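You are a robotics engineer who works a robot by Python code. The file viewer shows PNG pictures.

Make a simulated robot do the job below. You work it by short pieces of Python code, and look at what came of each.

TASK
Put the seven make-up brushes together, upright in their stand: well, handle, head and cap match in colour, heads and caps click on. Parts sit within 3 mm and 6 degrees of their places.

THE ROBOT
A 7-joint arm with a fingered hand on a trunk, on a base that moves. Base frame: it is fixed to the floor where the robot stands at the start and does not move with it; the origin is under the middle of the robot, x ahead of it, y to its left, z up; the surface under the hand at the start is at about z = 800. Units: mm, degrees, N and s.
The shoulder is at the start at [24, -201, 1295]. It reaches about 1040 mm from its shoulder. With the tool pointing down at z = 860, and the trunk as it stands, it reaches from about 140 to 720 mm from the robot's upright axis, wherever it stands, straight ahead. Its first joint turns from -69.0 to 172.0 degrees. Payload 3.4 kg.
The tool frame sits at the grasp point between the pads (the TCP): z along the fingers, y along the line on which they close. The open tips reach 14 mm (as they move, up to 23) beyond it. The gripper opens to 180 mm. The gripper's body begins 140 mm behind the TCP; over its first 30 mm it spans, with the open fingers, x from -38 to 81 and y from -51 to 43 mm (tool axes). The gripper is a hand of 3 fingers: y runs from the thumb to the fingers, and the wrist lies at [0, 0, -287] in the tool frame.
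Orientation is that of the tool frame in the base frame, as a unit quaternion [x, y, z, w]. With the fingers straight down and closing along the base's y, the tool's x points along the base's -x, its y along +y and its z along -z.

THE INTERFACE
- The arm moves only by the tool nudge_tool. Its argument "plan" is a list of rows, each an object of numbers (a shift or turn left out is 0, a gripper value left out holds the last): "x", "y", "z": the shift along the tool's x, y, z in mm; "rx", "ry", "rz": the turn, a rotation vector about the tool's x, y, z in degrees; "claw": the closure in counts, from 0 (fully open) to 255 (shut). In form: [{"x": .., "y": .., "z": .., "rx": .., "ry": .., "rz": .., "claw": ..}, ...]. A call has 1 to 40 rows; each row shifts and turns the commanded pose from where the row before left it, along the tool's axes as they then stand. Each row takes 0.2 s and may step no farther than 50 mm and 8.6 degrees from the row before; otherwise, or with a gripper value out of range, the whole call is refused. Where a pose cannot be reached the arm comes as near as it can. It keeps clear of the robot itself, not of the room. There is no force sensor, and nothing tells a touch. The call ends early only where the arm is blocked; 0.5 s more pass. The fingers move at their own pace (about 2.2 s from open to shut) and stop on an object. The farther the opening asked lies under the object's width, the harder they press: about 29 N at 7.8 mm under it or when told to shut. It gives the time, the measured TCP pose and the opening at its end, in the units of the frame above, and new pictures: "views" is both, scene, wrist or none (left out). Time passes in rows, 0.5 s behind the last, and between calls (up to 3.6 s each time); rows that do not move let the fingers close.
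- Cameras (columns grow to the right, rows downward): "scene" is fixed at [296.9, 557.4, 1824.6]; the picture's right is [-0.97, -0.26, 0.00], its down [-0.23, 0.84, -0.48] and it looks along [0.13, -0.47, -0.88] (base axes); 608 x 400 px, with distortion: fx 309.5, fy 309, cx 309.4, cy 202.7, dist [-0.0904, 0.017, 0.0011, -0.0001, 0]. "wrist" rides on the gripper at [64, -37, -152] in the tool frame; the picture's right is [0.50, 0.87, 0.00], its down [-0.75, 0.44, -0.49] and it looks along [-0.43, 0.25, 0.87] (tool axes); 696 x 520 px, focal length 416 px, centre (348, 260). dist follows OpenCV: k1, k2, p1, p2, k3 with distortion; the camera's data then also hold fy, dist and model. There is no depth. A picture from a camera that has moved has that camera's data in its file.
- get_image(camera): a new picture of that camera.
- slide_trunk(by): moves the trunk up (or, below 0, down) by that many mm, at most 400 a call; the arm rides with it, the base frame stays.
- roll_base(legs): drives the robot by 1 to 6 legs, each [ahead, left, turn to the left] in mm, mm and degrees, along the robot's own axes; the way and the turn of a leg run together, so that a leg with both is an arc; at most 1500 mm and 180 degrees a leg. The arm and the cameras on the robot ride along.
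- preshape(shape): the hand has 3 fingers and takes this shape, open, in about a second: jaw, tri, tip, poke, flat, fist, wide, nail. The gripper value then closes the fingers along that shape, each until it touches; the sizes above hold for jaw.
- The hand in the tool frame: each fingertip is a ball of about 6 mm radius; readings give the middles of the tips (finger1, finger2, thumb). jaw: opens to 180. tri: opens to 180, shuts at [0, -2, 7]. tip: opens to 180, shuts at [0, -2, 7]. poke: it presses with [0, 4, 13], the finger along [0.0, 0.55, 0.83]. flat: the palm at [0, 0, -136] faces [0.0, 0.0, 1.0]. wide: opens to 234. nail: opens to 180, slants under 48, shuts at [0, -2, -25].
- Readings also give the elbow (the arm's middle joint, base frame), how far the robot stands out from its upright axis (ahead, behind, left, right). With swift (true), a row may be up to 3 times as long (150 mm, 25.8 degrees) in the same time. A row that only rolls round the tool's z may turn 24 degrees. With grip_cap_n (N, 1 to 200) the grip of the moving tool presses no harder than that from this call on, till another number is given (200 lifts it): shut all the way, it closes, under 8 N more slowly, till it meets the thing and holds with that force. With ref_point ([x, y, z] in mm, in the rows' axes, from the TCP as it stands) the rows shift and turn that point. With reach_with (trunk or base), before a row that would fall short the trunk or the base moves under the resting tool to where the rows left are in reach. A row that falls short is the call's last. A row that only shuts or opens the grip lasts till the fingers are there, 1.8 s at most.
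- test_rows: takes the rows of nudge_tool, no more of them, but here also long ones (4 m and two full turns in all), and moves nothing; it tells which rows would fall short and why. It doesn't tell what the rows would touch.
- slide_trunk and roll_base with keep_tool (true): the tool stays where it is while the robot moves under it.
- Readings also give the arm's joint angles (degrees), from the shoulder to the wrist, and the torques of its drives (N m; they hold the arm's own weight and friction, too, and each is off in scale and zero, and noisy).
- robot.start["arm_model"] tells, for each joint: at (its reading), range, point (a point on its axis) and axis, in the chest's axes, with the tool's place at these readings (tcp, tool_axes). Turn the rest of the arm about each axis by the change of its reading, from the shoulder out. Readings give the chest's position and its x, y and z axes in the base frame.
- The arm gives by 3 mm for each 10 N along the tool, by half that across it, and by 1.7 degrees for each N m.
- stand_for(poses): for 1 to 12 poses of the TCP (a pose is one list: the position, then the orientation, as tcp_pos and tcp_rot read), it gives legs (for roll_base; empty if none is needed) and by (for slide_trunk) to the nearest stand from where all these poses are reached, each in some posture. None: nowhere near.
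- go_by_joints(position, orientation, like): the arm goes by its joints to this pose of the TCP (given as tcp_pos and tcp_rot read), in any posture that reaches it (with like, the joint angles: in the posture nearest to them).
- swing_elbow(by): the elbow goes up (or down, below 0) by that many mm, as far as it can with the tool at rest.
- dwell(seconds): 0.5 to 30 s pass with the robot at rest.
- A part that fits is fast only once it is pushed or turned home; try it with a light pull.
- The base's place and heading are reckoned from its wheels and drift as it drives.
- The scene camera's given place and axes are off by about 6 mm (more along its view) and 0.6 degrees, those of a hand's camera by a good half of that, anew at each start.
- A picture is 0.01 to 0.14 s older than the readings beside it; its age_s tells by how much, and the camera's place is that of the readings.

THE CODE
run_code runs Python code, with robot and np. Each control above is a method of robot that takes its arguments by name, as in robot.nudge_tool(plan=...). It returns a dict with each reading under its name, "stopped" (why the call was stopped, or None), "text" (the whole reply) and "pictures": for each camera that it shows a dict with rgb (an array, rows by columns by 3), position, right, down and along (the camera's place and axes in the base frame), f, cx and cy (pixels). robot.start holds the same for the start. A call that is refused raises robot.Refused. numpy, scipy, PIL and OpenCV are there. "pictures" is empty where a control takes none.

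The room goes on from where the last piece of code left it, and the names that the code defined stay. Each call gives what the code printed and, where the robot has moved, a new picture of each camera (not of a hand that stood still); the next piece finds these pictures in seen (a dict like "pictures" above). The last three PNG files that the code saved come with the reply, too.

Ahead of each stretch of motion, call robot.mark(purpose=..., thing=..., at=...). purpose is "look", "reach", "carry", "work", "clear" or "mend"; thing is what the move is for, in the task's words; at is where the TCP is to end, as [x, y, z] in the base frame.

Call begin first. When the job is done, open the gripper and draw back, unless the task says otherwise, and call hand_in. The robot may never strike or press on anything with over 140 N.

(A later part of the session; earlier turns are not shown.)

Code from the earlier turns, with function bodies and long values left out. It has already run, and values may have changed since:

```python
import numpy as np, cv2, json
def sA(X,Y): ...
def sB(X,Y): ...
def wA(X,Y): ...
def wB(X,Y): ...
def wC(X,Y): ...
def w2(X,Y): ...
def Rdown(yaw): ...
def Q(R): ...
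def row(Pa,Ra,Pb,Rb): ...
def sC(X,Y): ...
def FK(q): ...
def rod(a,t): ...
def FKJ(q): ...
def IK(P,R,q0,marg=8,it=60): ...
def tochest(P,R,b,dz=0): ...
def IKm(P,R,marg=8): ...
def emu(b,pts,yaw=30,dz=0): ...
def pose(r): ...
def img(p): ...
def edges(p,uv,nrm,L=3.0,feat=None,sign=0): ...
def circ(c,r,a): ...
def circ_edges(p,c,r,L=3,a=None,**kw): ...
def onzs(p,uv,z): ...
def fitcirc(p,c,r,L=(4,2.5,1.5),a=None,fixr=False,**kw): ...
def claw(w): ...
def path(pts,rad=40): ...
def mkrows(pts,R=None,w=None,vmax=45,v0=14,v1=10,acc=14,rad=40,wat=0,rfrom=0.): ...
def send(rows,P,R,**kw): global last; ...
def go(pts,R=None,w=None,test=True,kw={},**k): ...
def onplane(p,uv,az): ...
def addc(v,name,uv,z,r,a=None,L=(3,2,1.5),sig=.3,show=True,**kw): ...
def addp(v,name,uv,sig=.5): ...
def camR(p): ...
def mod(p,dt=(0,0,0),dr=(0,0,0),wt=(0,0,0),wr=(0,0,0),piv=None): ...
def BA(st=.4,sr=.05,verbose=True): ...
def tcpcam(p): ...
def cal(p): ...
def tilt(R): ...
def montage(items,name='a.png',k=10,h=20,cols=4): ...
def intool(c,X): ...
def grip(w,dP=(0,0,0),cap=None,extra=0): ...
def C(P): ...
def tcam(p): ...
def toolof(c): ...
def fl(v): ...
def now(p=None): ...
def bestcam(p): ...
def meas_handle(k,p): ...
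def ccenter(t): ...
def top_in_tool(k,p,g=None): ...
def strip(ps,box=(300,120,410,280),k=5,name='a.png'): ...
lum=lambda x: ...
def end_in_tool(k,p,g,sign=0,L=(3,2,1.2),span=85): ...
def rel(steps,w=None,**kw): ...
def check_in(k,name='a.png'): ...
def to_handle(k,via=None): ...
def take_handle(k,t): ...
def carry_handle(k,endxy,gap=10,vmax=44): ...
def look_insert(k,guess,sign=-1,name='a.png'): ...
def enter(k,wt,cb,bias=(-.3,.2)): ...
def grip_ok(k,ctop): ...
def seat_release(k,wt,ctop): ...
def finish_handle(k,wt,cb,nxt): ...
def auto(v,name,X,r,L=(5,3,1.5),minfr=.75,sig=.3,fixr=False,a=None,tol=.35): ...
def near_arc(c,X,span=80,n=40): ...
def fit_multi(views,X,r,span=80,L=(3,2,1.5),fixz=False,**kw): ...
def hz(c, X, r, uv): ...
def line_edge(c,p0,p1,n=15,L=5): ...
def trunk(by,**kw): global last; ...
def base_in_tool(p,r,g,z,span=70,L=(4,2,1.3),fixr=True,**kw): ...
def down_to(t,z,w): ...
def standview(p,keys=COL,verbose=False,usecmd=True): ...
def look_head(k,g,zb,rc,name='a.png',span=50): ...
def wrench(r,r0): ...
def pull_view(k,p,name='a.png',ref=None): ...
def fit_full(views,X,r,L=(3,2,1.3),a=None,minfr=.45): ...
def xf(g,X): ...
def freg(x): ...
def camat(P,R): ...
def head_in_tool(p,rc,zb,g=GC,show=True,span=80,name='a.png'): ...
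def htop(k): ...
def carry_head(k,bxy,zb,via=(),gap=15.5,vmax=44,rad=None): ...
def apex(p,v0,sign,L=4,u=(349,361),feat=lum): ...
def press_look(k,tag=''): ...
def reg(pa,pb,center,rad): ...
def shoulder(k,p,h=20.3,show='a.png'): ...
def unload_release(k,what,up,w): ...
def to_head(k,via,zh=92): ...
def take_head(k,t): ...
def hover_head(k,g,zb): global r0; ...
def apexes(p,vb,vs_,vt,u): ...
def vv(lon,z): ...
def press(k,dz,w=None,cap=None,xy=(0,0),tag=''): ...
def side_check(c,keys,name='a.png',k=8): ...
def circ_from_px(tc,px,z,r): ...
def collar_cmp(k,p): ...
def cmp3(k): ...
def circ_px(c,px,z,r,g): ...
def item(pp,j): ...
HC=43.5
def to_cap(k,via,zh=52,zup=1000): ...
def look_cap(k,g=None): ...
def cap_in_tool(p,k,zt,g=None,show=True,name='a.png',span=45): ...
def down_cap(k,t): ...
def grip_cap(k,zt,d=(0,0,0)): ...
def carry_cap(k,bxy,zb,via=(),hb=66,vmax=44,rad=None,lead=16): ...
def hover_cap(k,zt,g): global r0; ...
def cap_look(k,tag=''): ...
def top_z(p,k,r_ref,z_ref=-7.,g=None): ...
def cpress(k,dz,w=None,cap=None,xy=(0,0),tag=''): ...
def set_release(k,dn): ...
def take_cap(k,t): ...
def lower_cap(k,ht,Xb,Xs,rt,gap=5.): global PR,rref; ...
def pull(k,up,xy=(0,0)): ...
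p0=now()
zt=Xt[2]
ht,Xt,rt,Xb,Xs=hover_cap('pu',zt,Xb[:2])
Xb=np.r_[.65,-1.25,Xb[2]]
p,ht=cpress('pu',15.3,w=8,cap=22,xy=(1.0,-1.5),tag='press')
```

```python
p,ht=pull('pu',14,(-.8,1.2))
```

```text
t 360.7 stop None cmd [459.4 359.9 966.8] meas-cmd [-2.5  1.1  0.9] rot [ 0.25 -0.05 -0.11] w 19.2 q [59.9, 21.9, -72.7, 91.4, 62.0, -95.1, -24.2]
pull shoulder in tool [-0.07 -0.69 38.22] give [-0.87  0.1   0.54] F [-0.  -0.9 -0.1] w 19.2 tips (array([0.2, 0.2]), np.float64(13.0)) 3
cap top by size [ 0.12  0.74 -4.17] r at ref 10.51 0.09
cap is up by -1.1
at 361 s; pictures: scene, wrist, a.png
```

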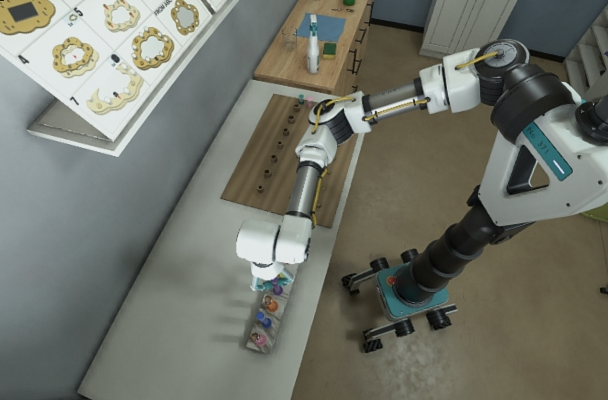

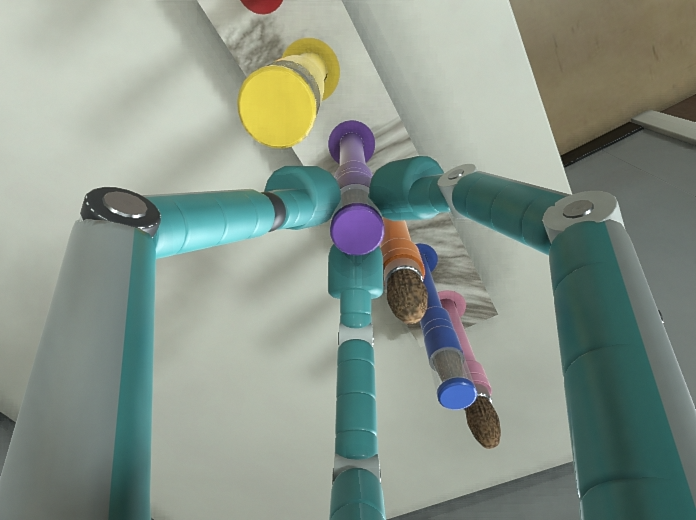

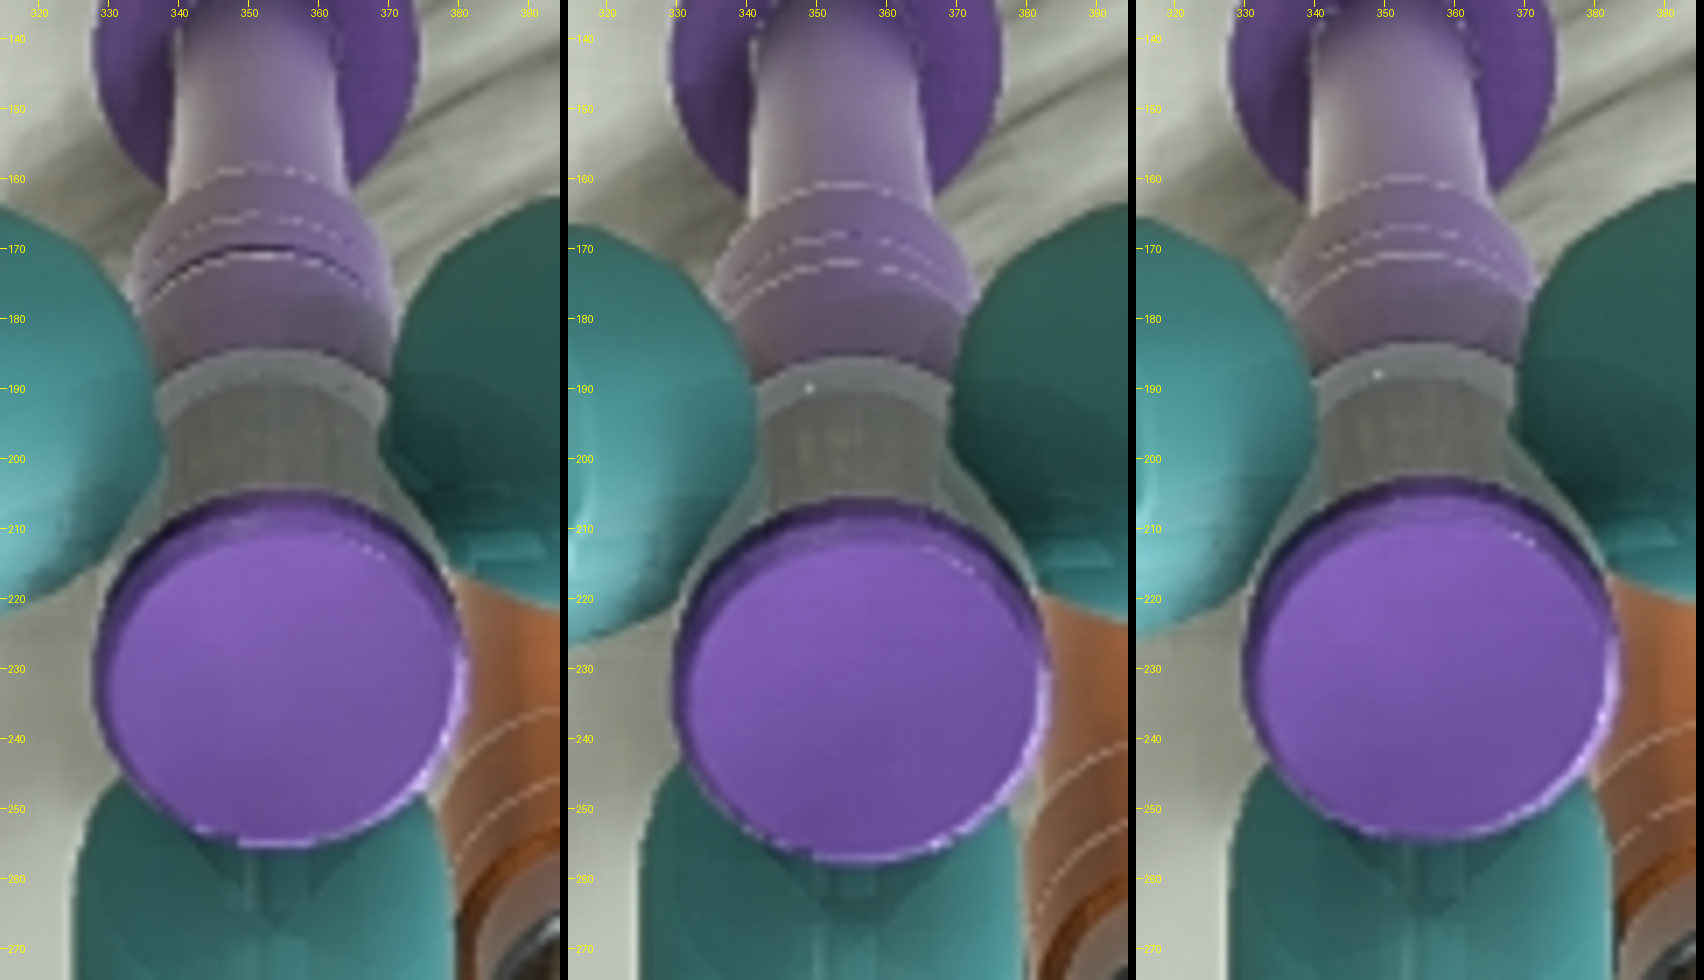

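```python
p=set_release('pu',5)
```

```text
t 362.8 stop None cmd [459.4 359.9 961.8] meas-cmd [-2.4  2.1  2.4] rot [ 0.25 -0.05 -0.11] w 34.1 q [59.7, 21.7, -72.9, 90.9, 61.8, -94.7, -24.4]
released shoulder in tool [ 0.32 -0.64 34.17] give [-0.59  0.1   1.49] F [ 0.2 -0.   0.1] w 34.1 tips (array([ 0. , -0.3]), np.float64(23.4)) 4
cap top by size [-1.55  1.19 -4.25] r at ref 10.52 0.12
cap top above its place by size -5.1 xy off [-1.9  1.8]
at 363 s; pictures: scene, wrist, a.png
```

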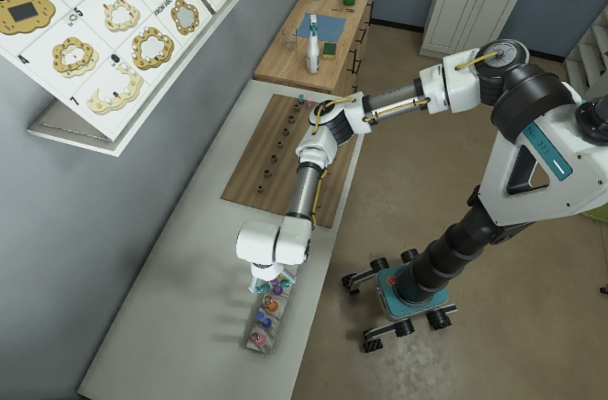

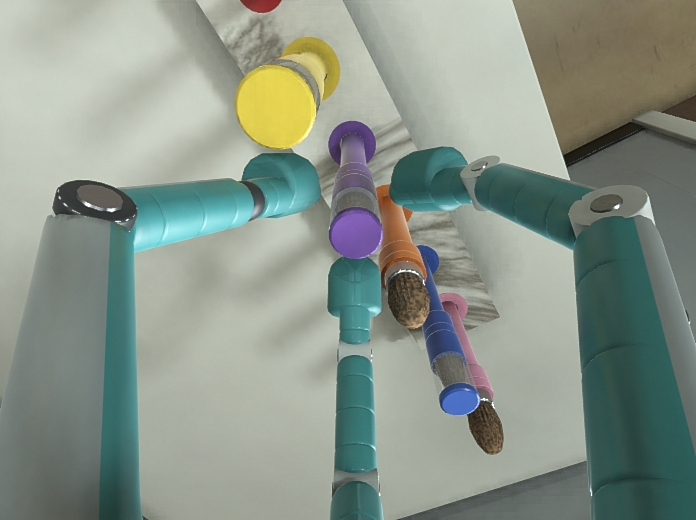

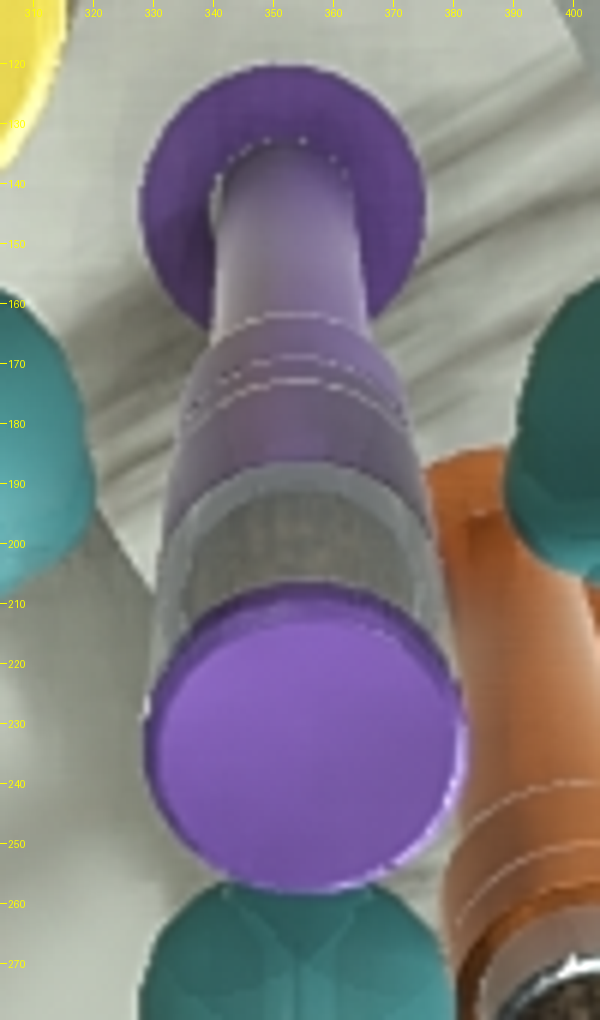

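```python
k='or';t=to_cap('or',[[470,110,1003]],zup=1005)
```

```text
t 367.2 stop None cmd [ 450.9 -357.5  902.7] meas-cmd [-1.9  0.   0.4] rot [ 0.36 -0.03 -0.11] w 42.3 q [29.5, 105.0, -81.6, 109.6, 85.7, -37.5, -80.1]
or top [ 449.3 -358.8  852.1] r 12.55 0.25 base [ 449.  -359.4  808.6] 11.53 0.1 model 12.5 in tool [ 1.52 -1.5  51.23] [ 2.09 -1.97 94.72]
at 367 s; pictures: scene, wrist, a.png
```

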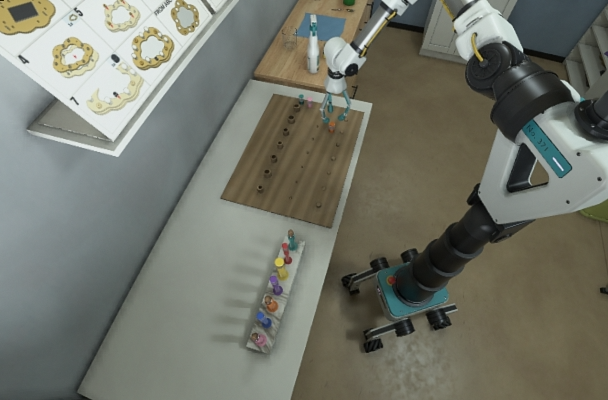

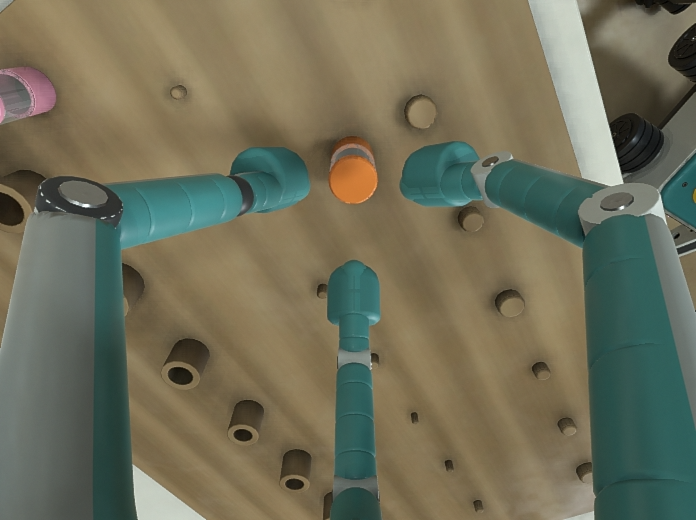

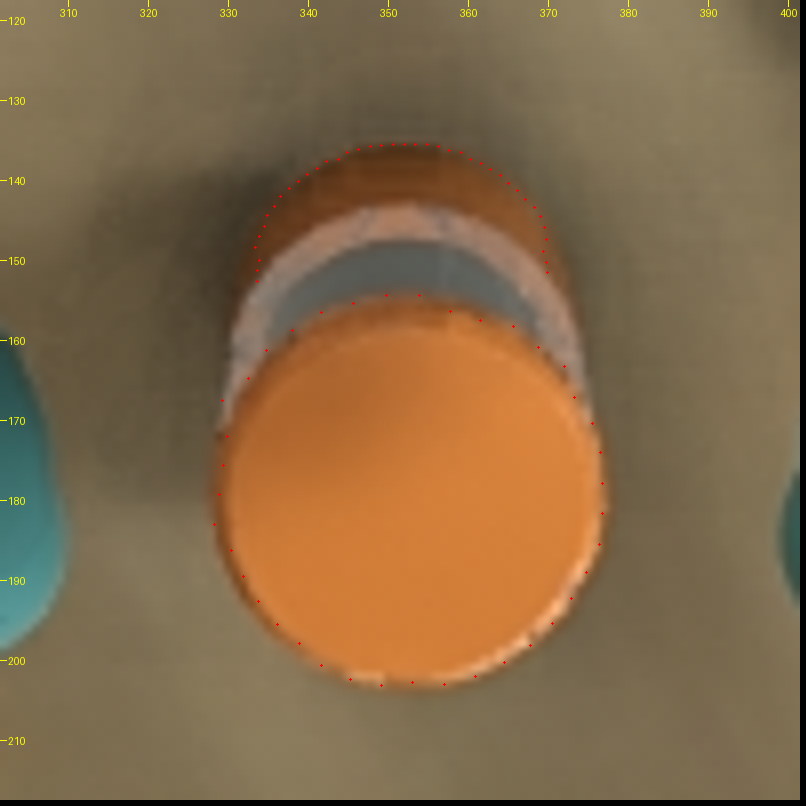

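```python
GC=np.array([.4,-.7])
Xt,rt,Xb=take_cap('or',t)
```

```text
t 368.9 stop None cmd [ 450.3 -358.8  844.5] meas-cmd [-2.2  1.6 -0.3] rot [ 0.25 -0.05 -0.11] w 36.2 q [26.9, 98.2, -84.3, 103.6, 81.6, -32.7, -77.4]
z by camera -7.2 by reading -8.7
cap top [ 0.26 -0.4  -7.48] r 11.83 0.09 base [ 0.81 -1.26 36.02] 0.12
offset [ 0.13 -0.13  0.  ]
Traceback (most recent call last):
  File "code161", line 2, in <module>
    Xt,rt,Xb=take_cap('or',t)
             ~~~~~~~~^^^^^^^^
  File "code140", line 4, in take_cap
    assert np.abs(d).max()<2.5 and abs(rt-RC[k])<.6
           ^^^^^^^^^^^^^^^^^^^^^^^^^^^^^^^^^^^^^^^^
AssertionError
at 369 s; pictures: scene, wrist, a.png
```

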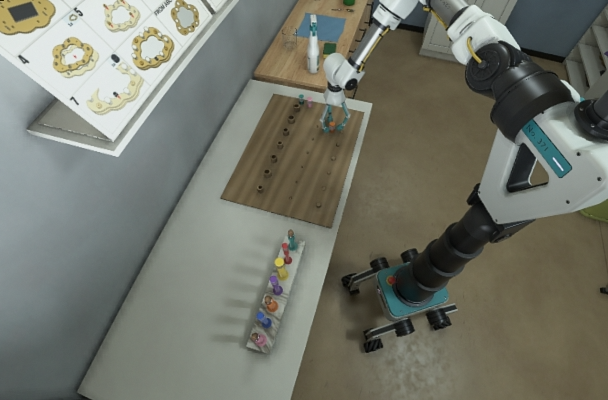

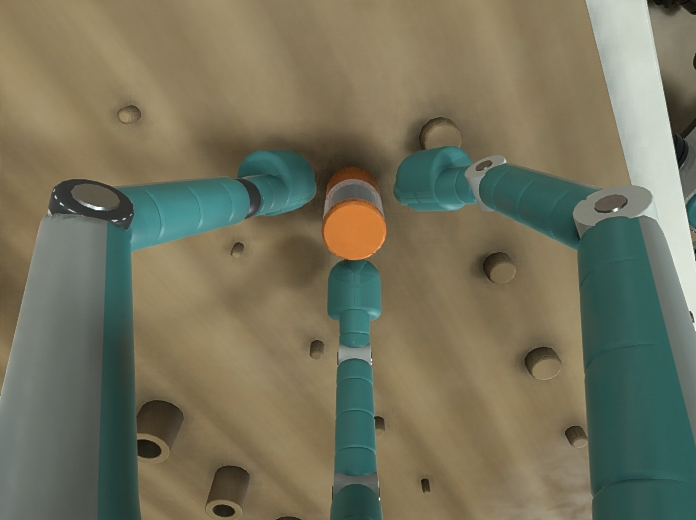

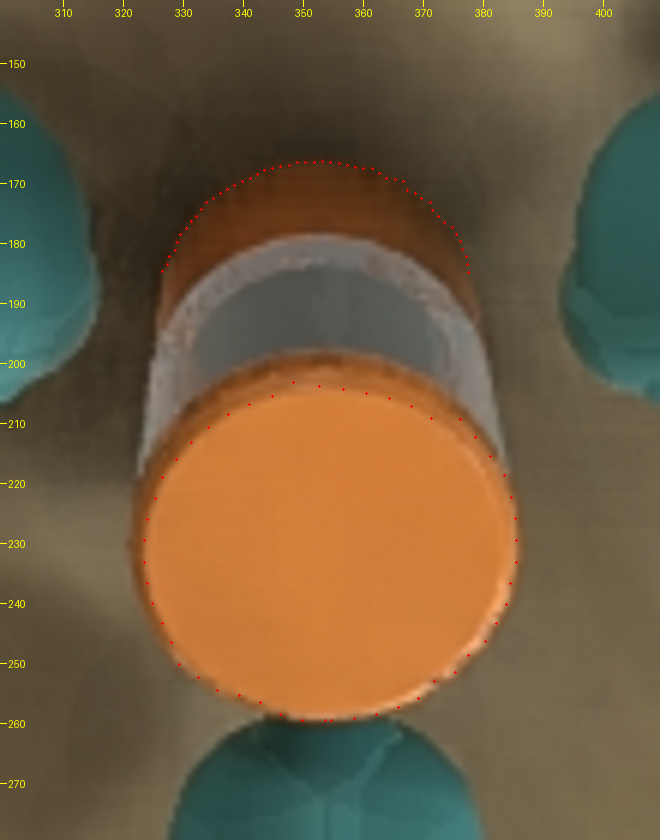

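```python
Xt,rt,Xb=grip_cap('or',-7.5)
```

```text
t 370.2 stop None cmd [ 450.3 -358.8  844.5] meas-cmd [-1.8  1.4  1.8] rot [ 0.25 -0.05 -0.11] w 20.6 q [26.9, 98.2, -84.3, 103.6, 81.8, -32.8, -77.6]
tips [[14.6, 8.2, 7.0], [-15.5, 8.0, 7.3], [0.6, -15.3, 7.2]]
(array([-0.4,  1.2]), np.float64(16.5))
cap top [ 0.56  1.2  -7.5 ] r 12.29 0.12 base [ 0.19  0.2  36.  ] 0.06
at 370 s; pictures: scene, wrist, a.png
```

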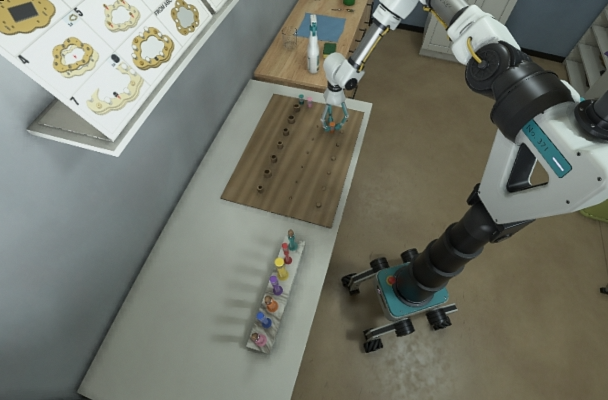

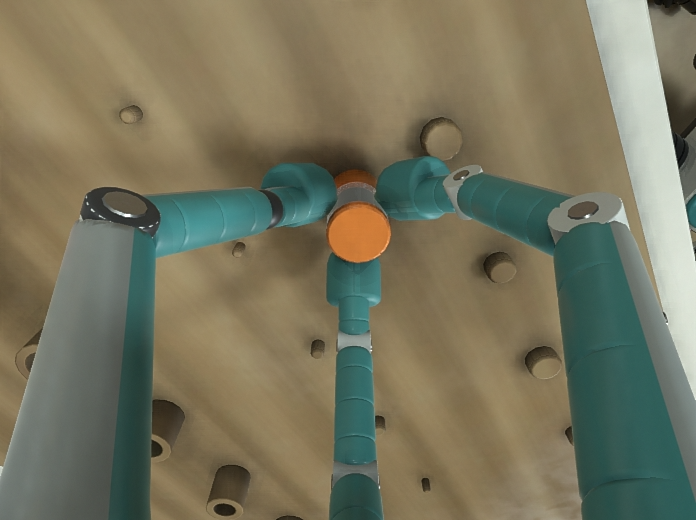

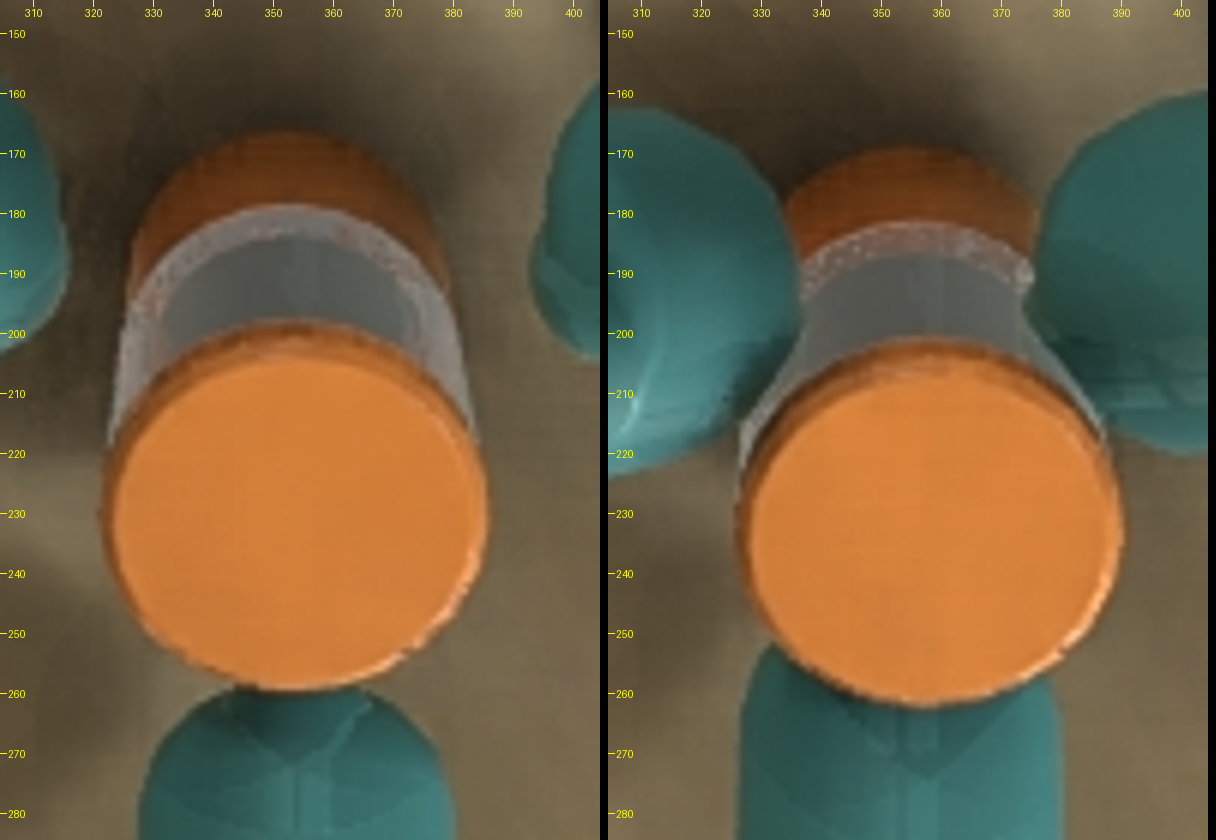

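```python
p0=now();zt=Xt[2]
r=carry_cap('or',Xb[:2],zt+HC,via=[[p0[0],p0[1],895],[490,110,1032]],rad=[35,100,14],vmax=48)
ht,Xt,rt,Xb,Xs=hover_cap('or',zt,Xb[:2])
```

```text
t 375.3 stop None cmd [ 461.5  410.6 1011. ] meas-cmd [-1.2  1.3  1.2] rot [ 0.22  0.06 -0.11] w 21.5 q [64.9, 14.7, -71.3, 84.0, 64.1, -98.2, -24.8]
wells ['pu', 'or'] tool-cmd [-0.92  0.59  0.48] handle top in tool [  0.25   0.68 101.08]
cap top [-0.32  1.15 -7.5 ] r 12.64 0.14 base [ 0.23  0.8  36.  ] 0.13 shoulder [ 0.13  1.21 82.38] 0.06
at 375 s; pictures: scene, wrist, a.png, b.png
```

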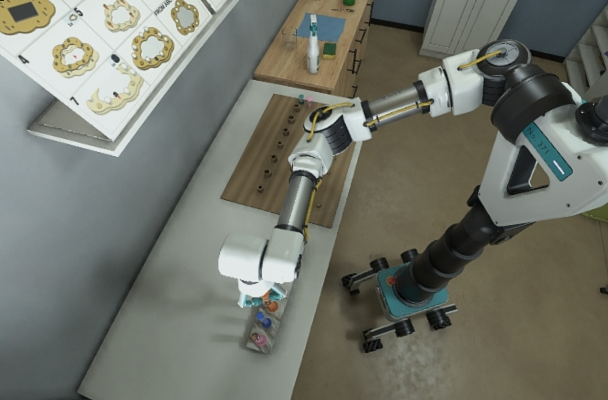

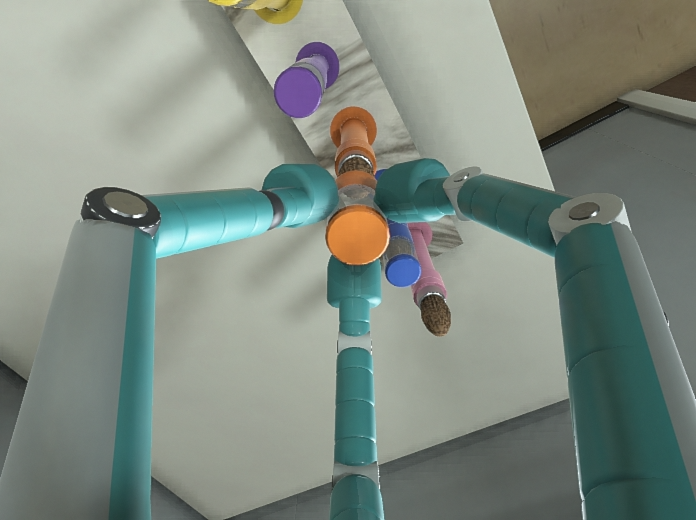

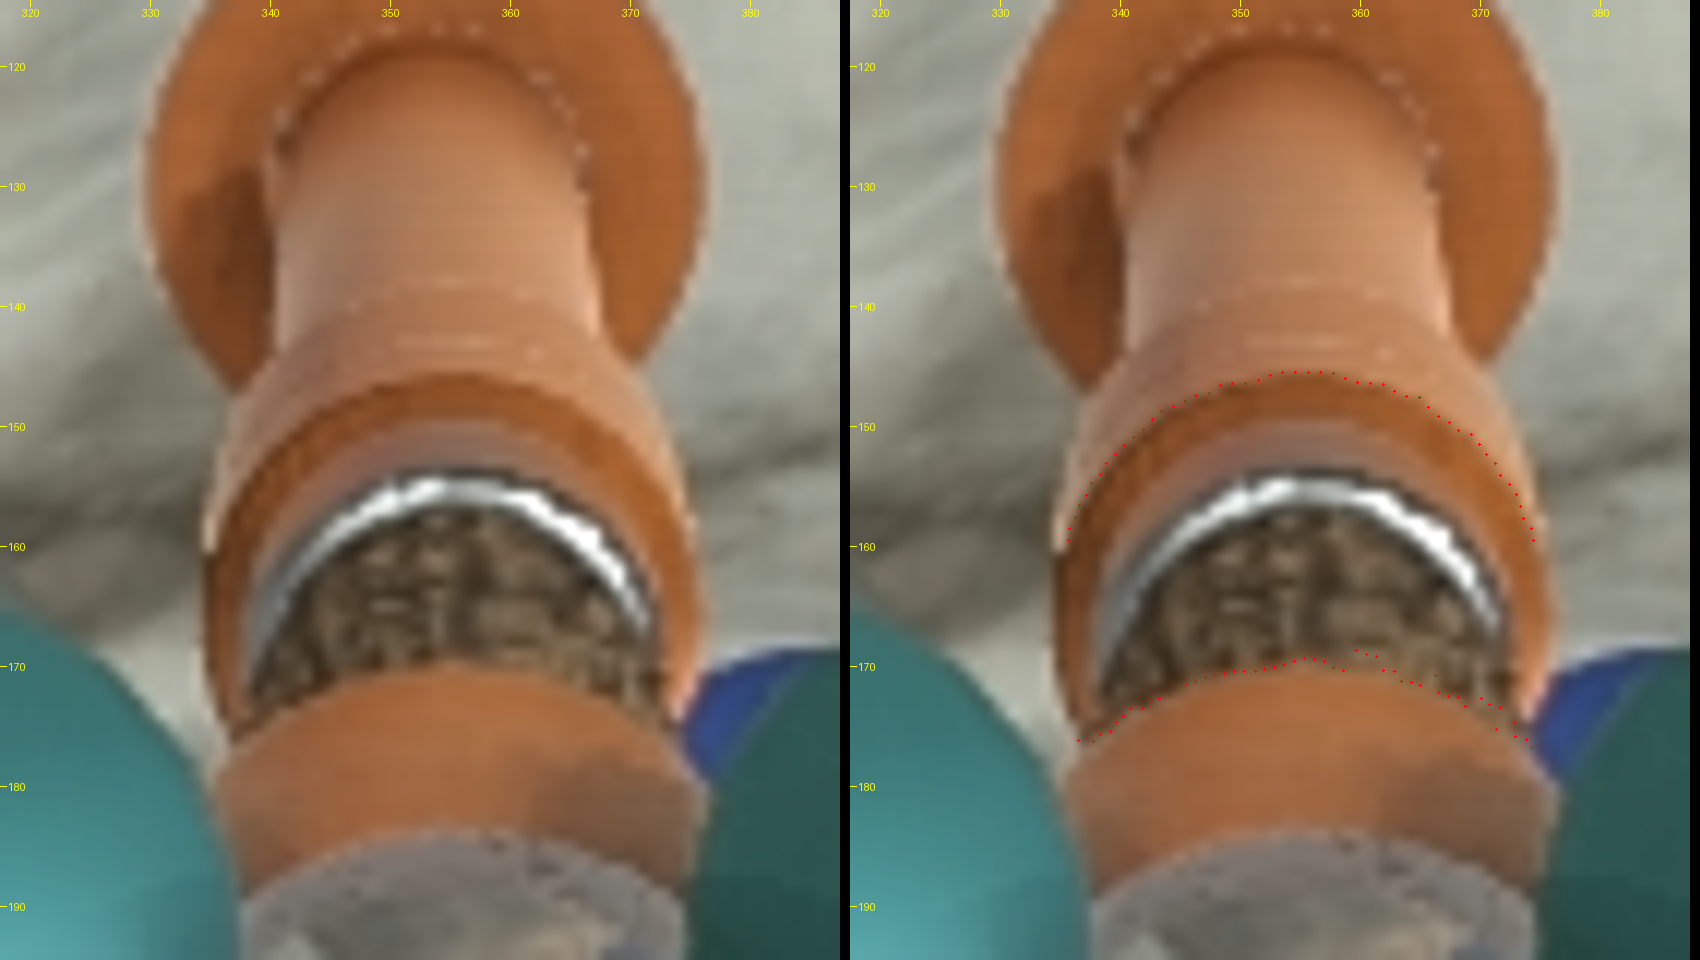

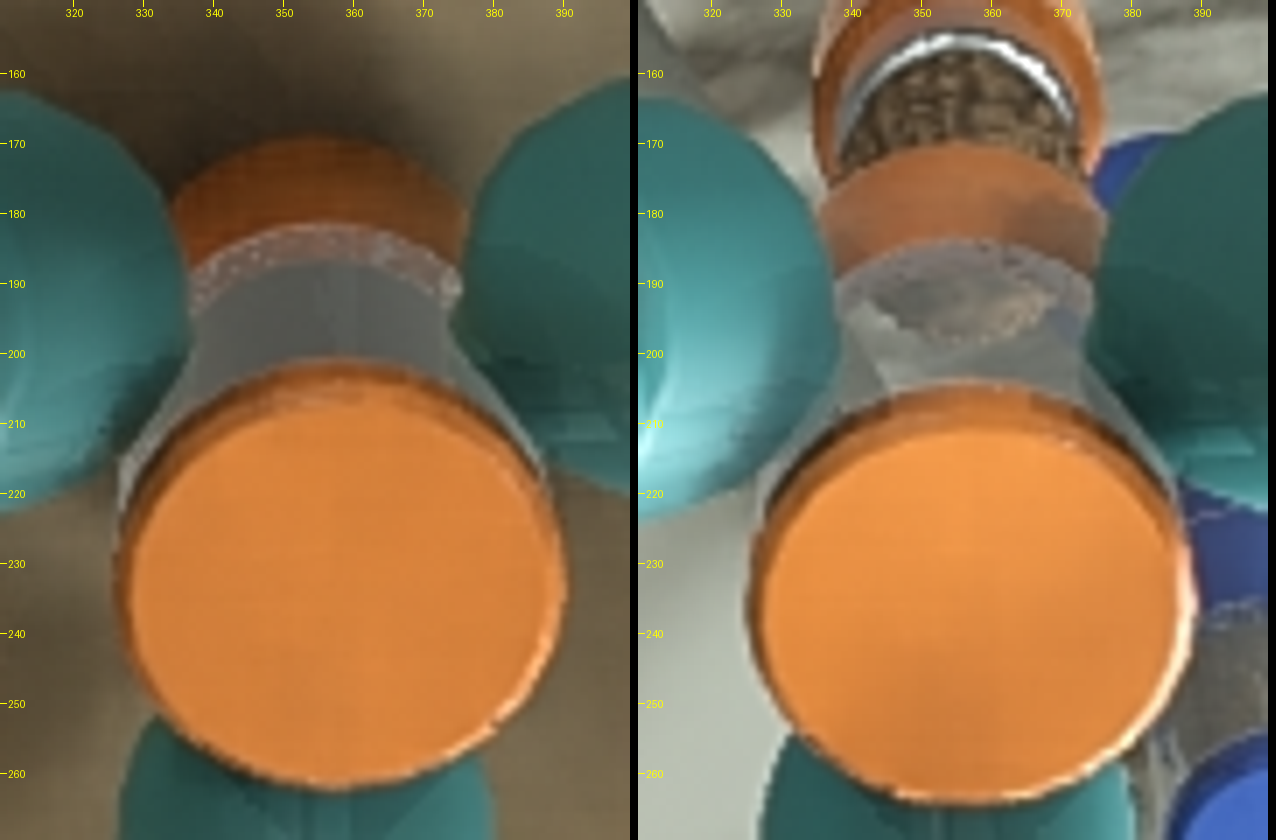

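```python
p,ht=lower_cap('or',ht,Xb,Xs,rt)
```

```text
correction [-0.04  0.14] down 41.4
t 377.3 stop None cmd [461.5 410.8 969.6] meas-cmd [-2.7  1.7  2.1] rot [ 0.25 -0.05 -0.11] w 21.2 q [62.9, 14.3, -73.9, 81.3, 62.5, -93.9, -25.9]
lowered shoulder in tool [ 0.19  0.43 41.64] give [-1.05  0.51  1.12] F [ 0.7 -0.   0.2] w 21.2 tips (array([-2.3,  1.2]), np.float64(16.0)) 3
cap top by size [-2.08  2.16 -4.31] r at ref 12.41 0.08
gap by size 2.4
at 377 s; pictures: scene, wrist, a.png
```

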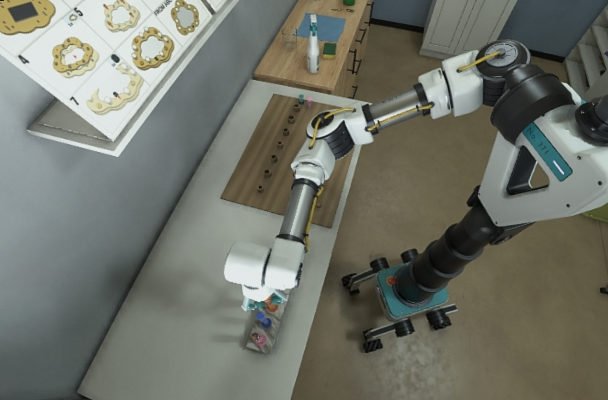

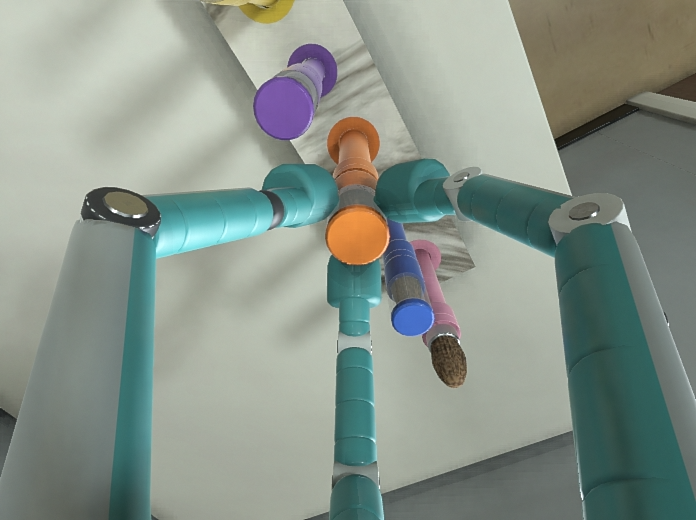

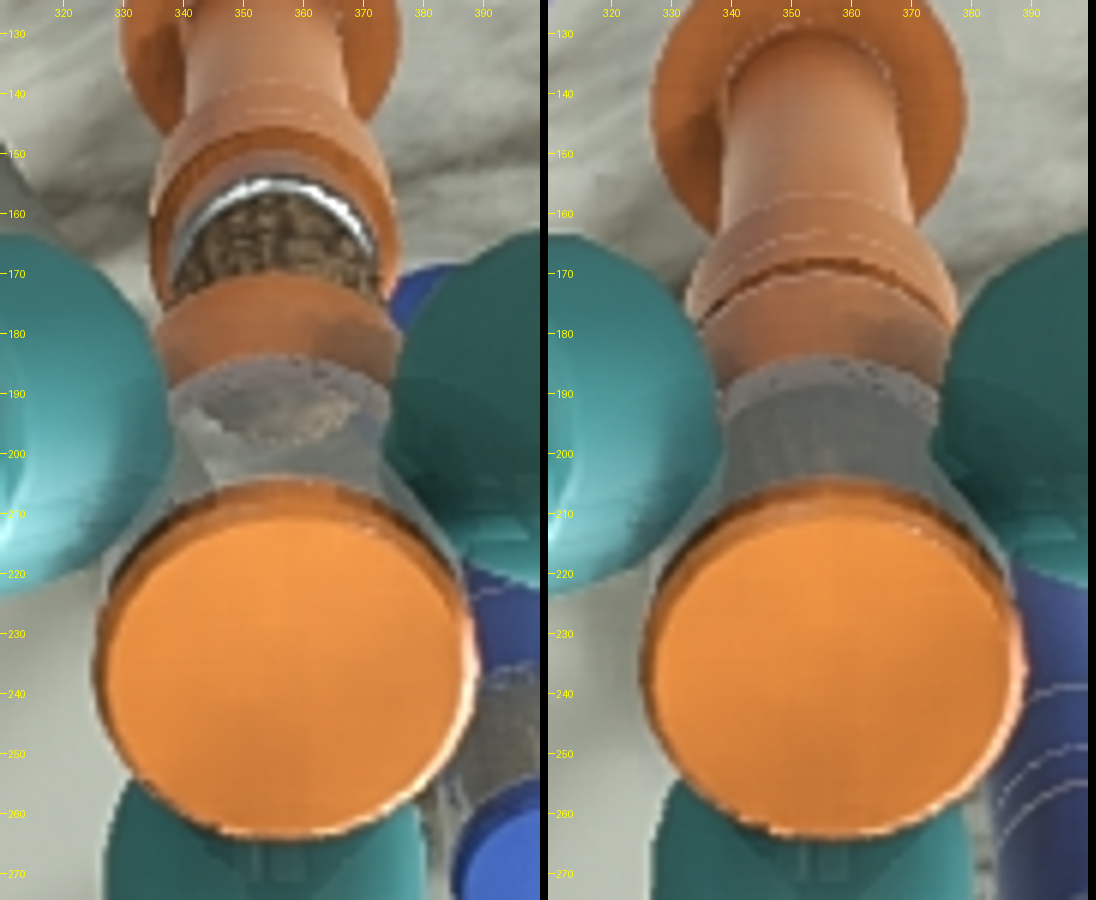

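```python
p,ht=cpress('or',17,w=11.5,cap=22,xy=(1.3,-1.8),tag='press')
```

```text
t 379.8 stop None cmd [461.2 408.6 952.6] meas-cmd [-1.9  3.  11.7] rot [ 0.7  -0.41 -0.11] w 22.7 q [62.2, 14.3, -74.1, 80.6, 61.6, -92.6, -26.4]
press shoulder in tool [ 0.54  0.7  34.15] give [-0.65  2.07 10.63] F [ 0.1  0.2 17.2] w 22.7 tips (array([-2.7,  2.8]), np.float64(14.6)) 3
cap top by size [ -1.27   1.65 -10.5 ] r at ref 12.96 0.19
gap by size 1.2
at 380 s; pictures: scene, wrist, a.png
```

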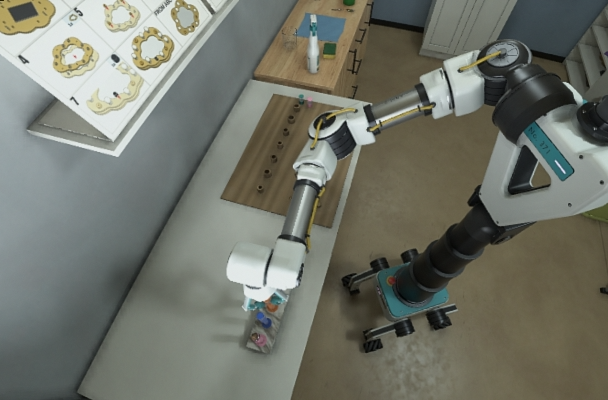

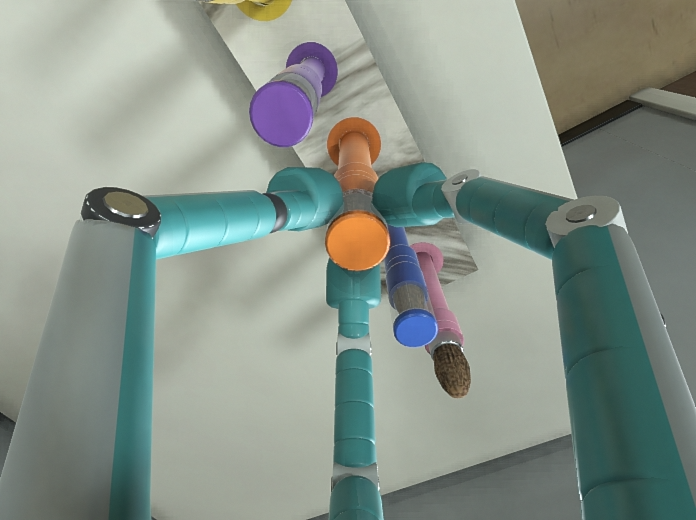

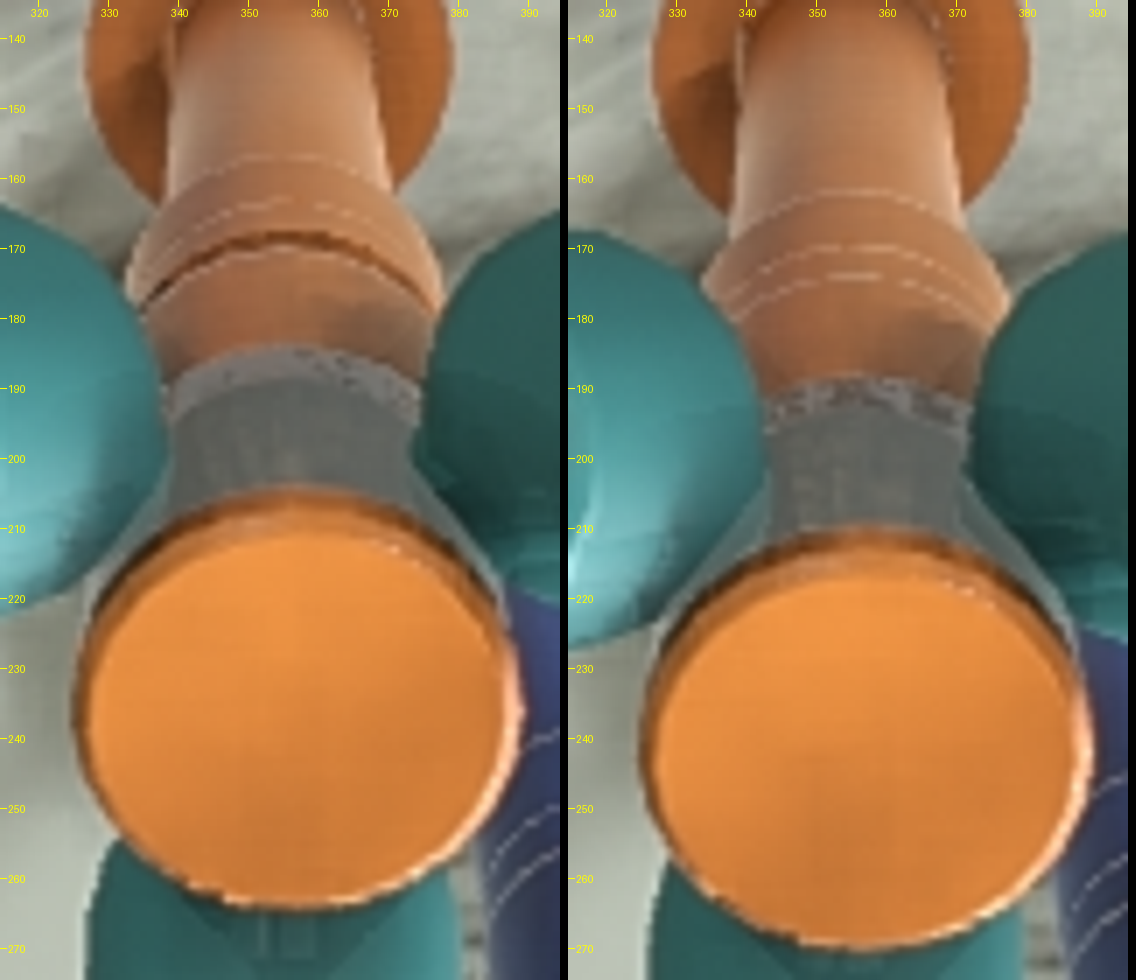

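```python
p,ht=pull('or',15,(-.6,1.0))
```

```text
t 381.2 stop None cmd [461.3 409.7 967.6] meas-cmd [-2.9  1.3  2.1] rot [ 0.22  0.06 -0.11] w 22.1 q [62.6, 14.5, -73.8, 81.5, 62.1, -93.8, -25.9]
pull shoulder in tool [-0.43  1.   39.06] give [-1.1   0.56  0.54] F [ 0.9  1.2 -2.4] w 22.1 tips (array([-2.6,  2.3]), np.float64(14.1)) 3
cap top by size [-2.55  2.25 -6.52] r at ref 12.6 0.13
cap is up by 2.1
at 381 s; pictures: scene, wrist, a.png
```

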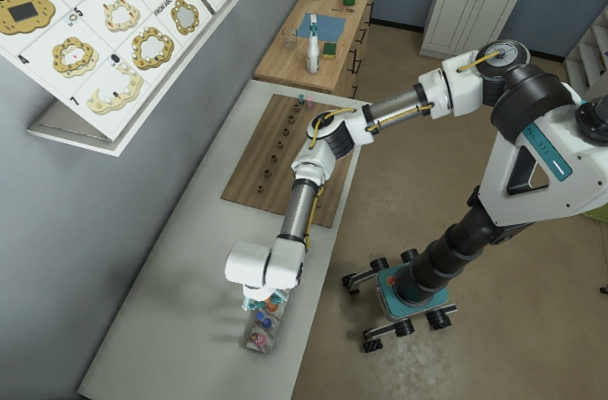

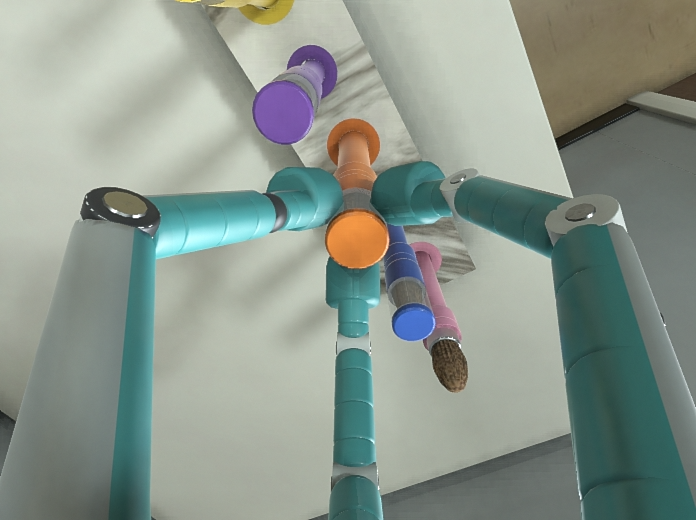

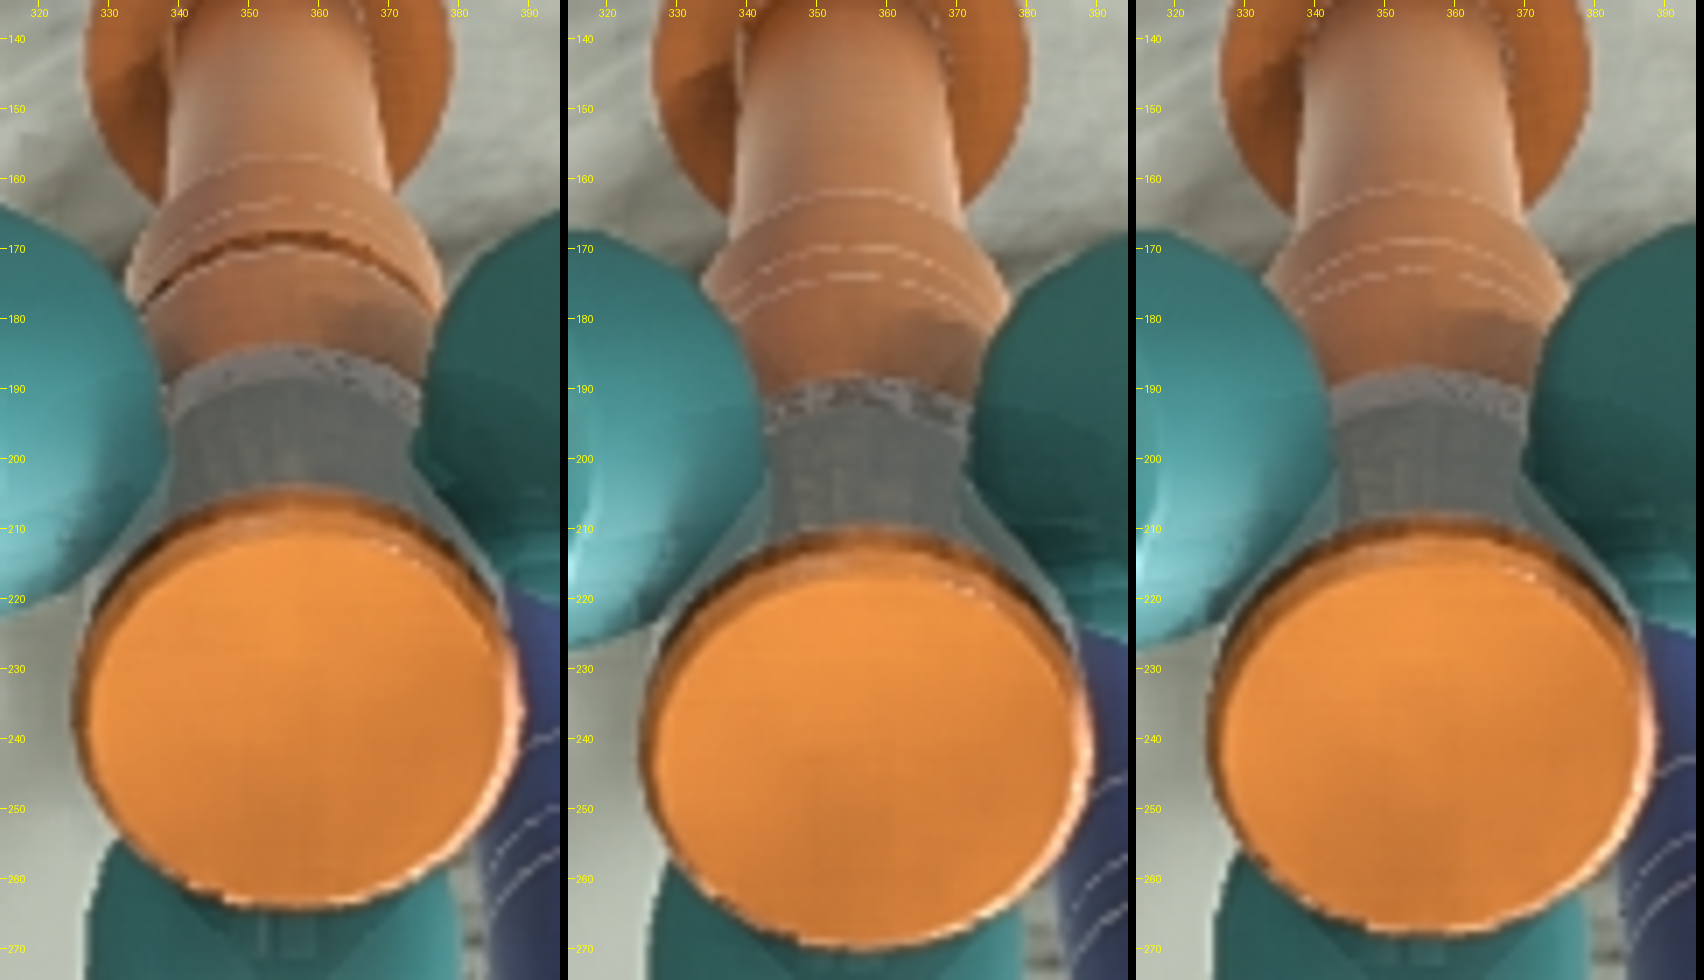

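```python
p=set_release('or',5)
```

```text
t 382.8 stop None cmd [461.3 409.7 962.6] meas-cmd [-1.7  1.5  1.1] rot [ 0.11  0.03 -0.11] w 36.8 q [62.3, 14.3, -74.0, 81.0, 61.9, -93.4, -26.1]
released shoulder in tool [-0.45  1.4  34.36] give [-0.91  0.34  0.84] F [ 1.3  1.1 -1.1] w 36.8 tips (array([-0.7,  0.7]), np.float64(23.5)) 3
cap top by size [-1.76  1.89 -6.69] r at ref 12.62 0.06
cap top above its place by size -2.4 xy off [-1.3  0.5]
at 383 s; pictures: scene, wrist, a.png
```

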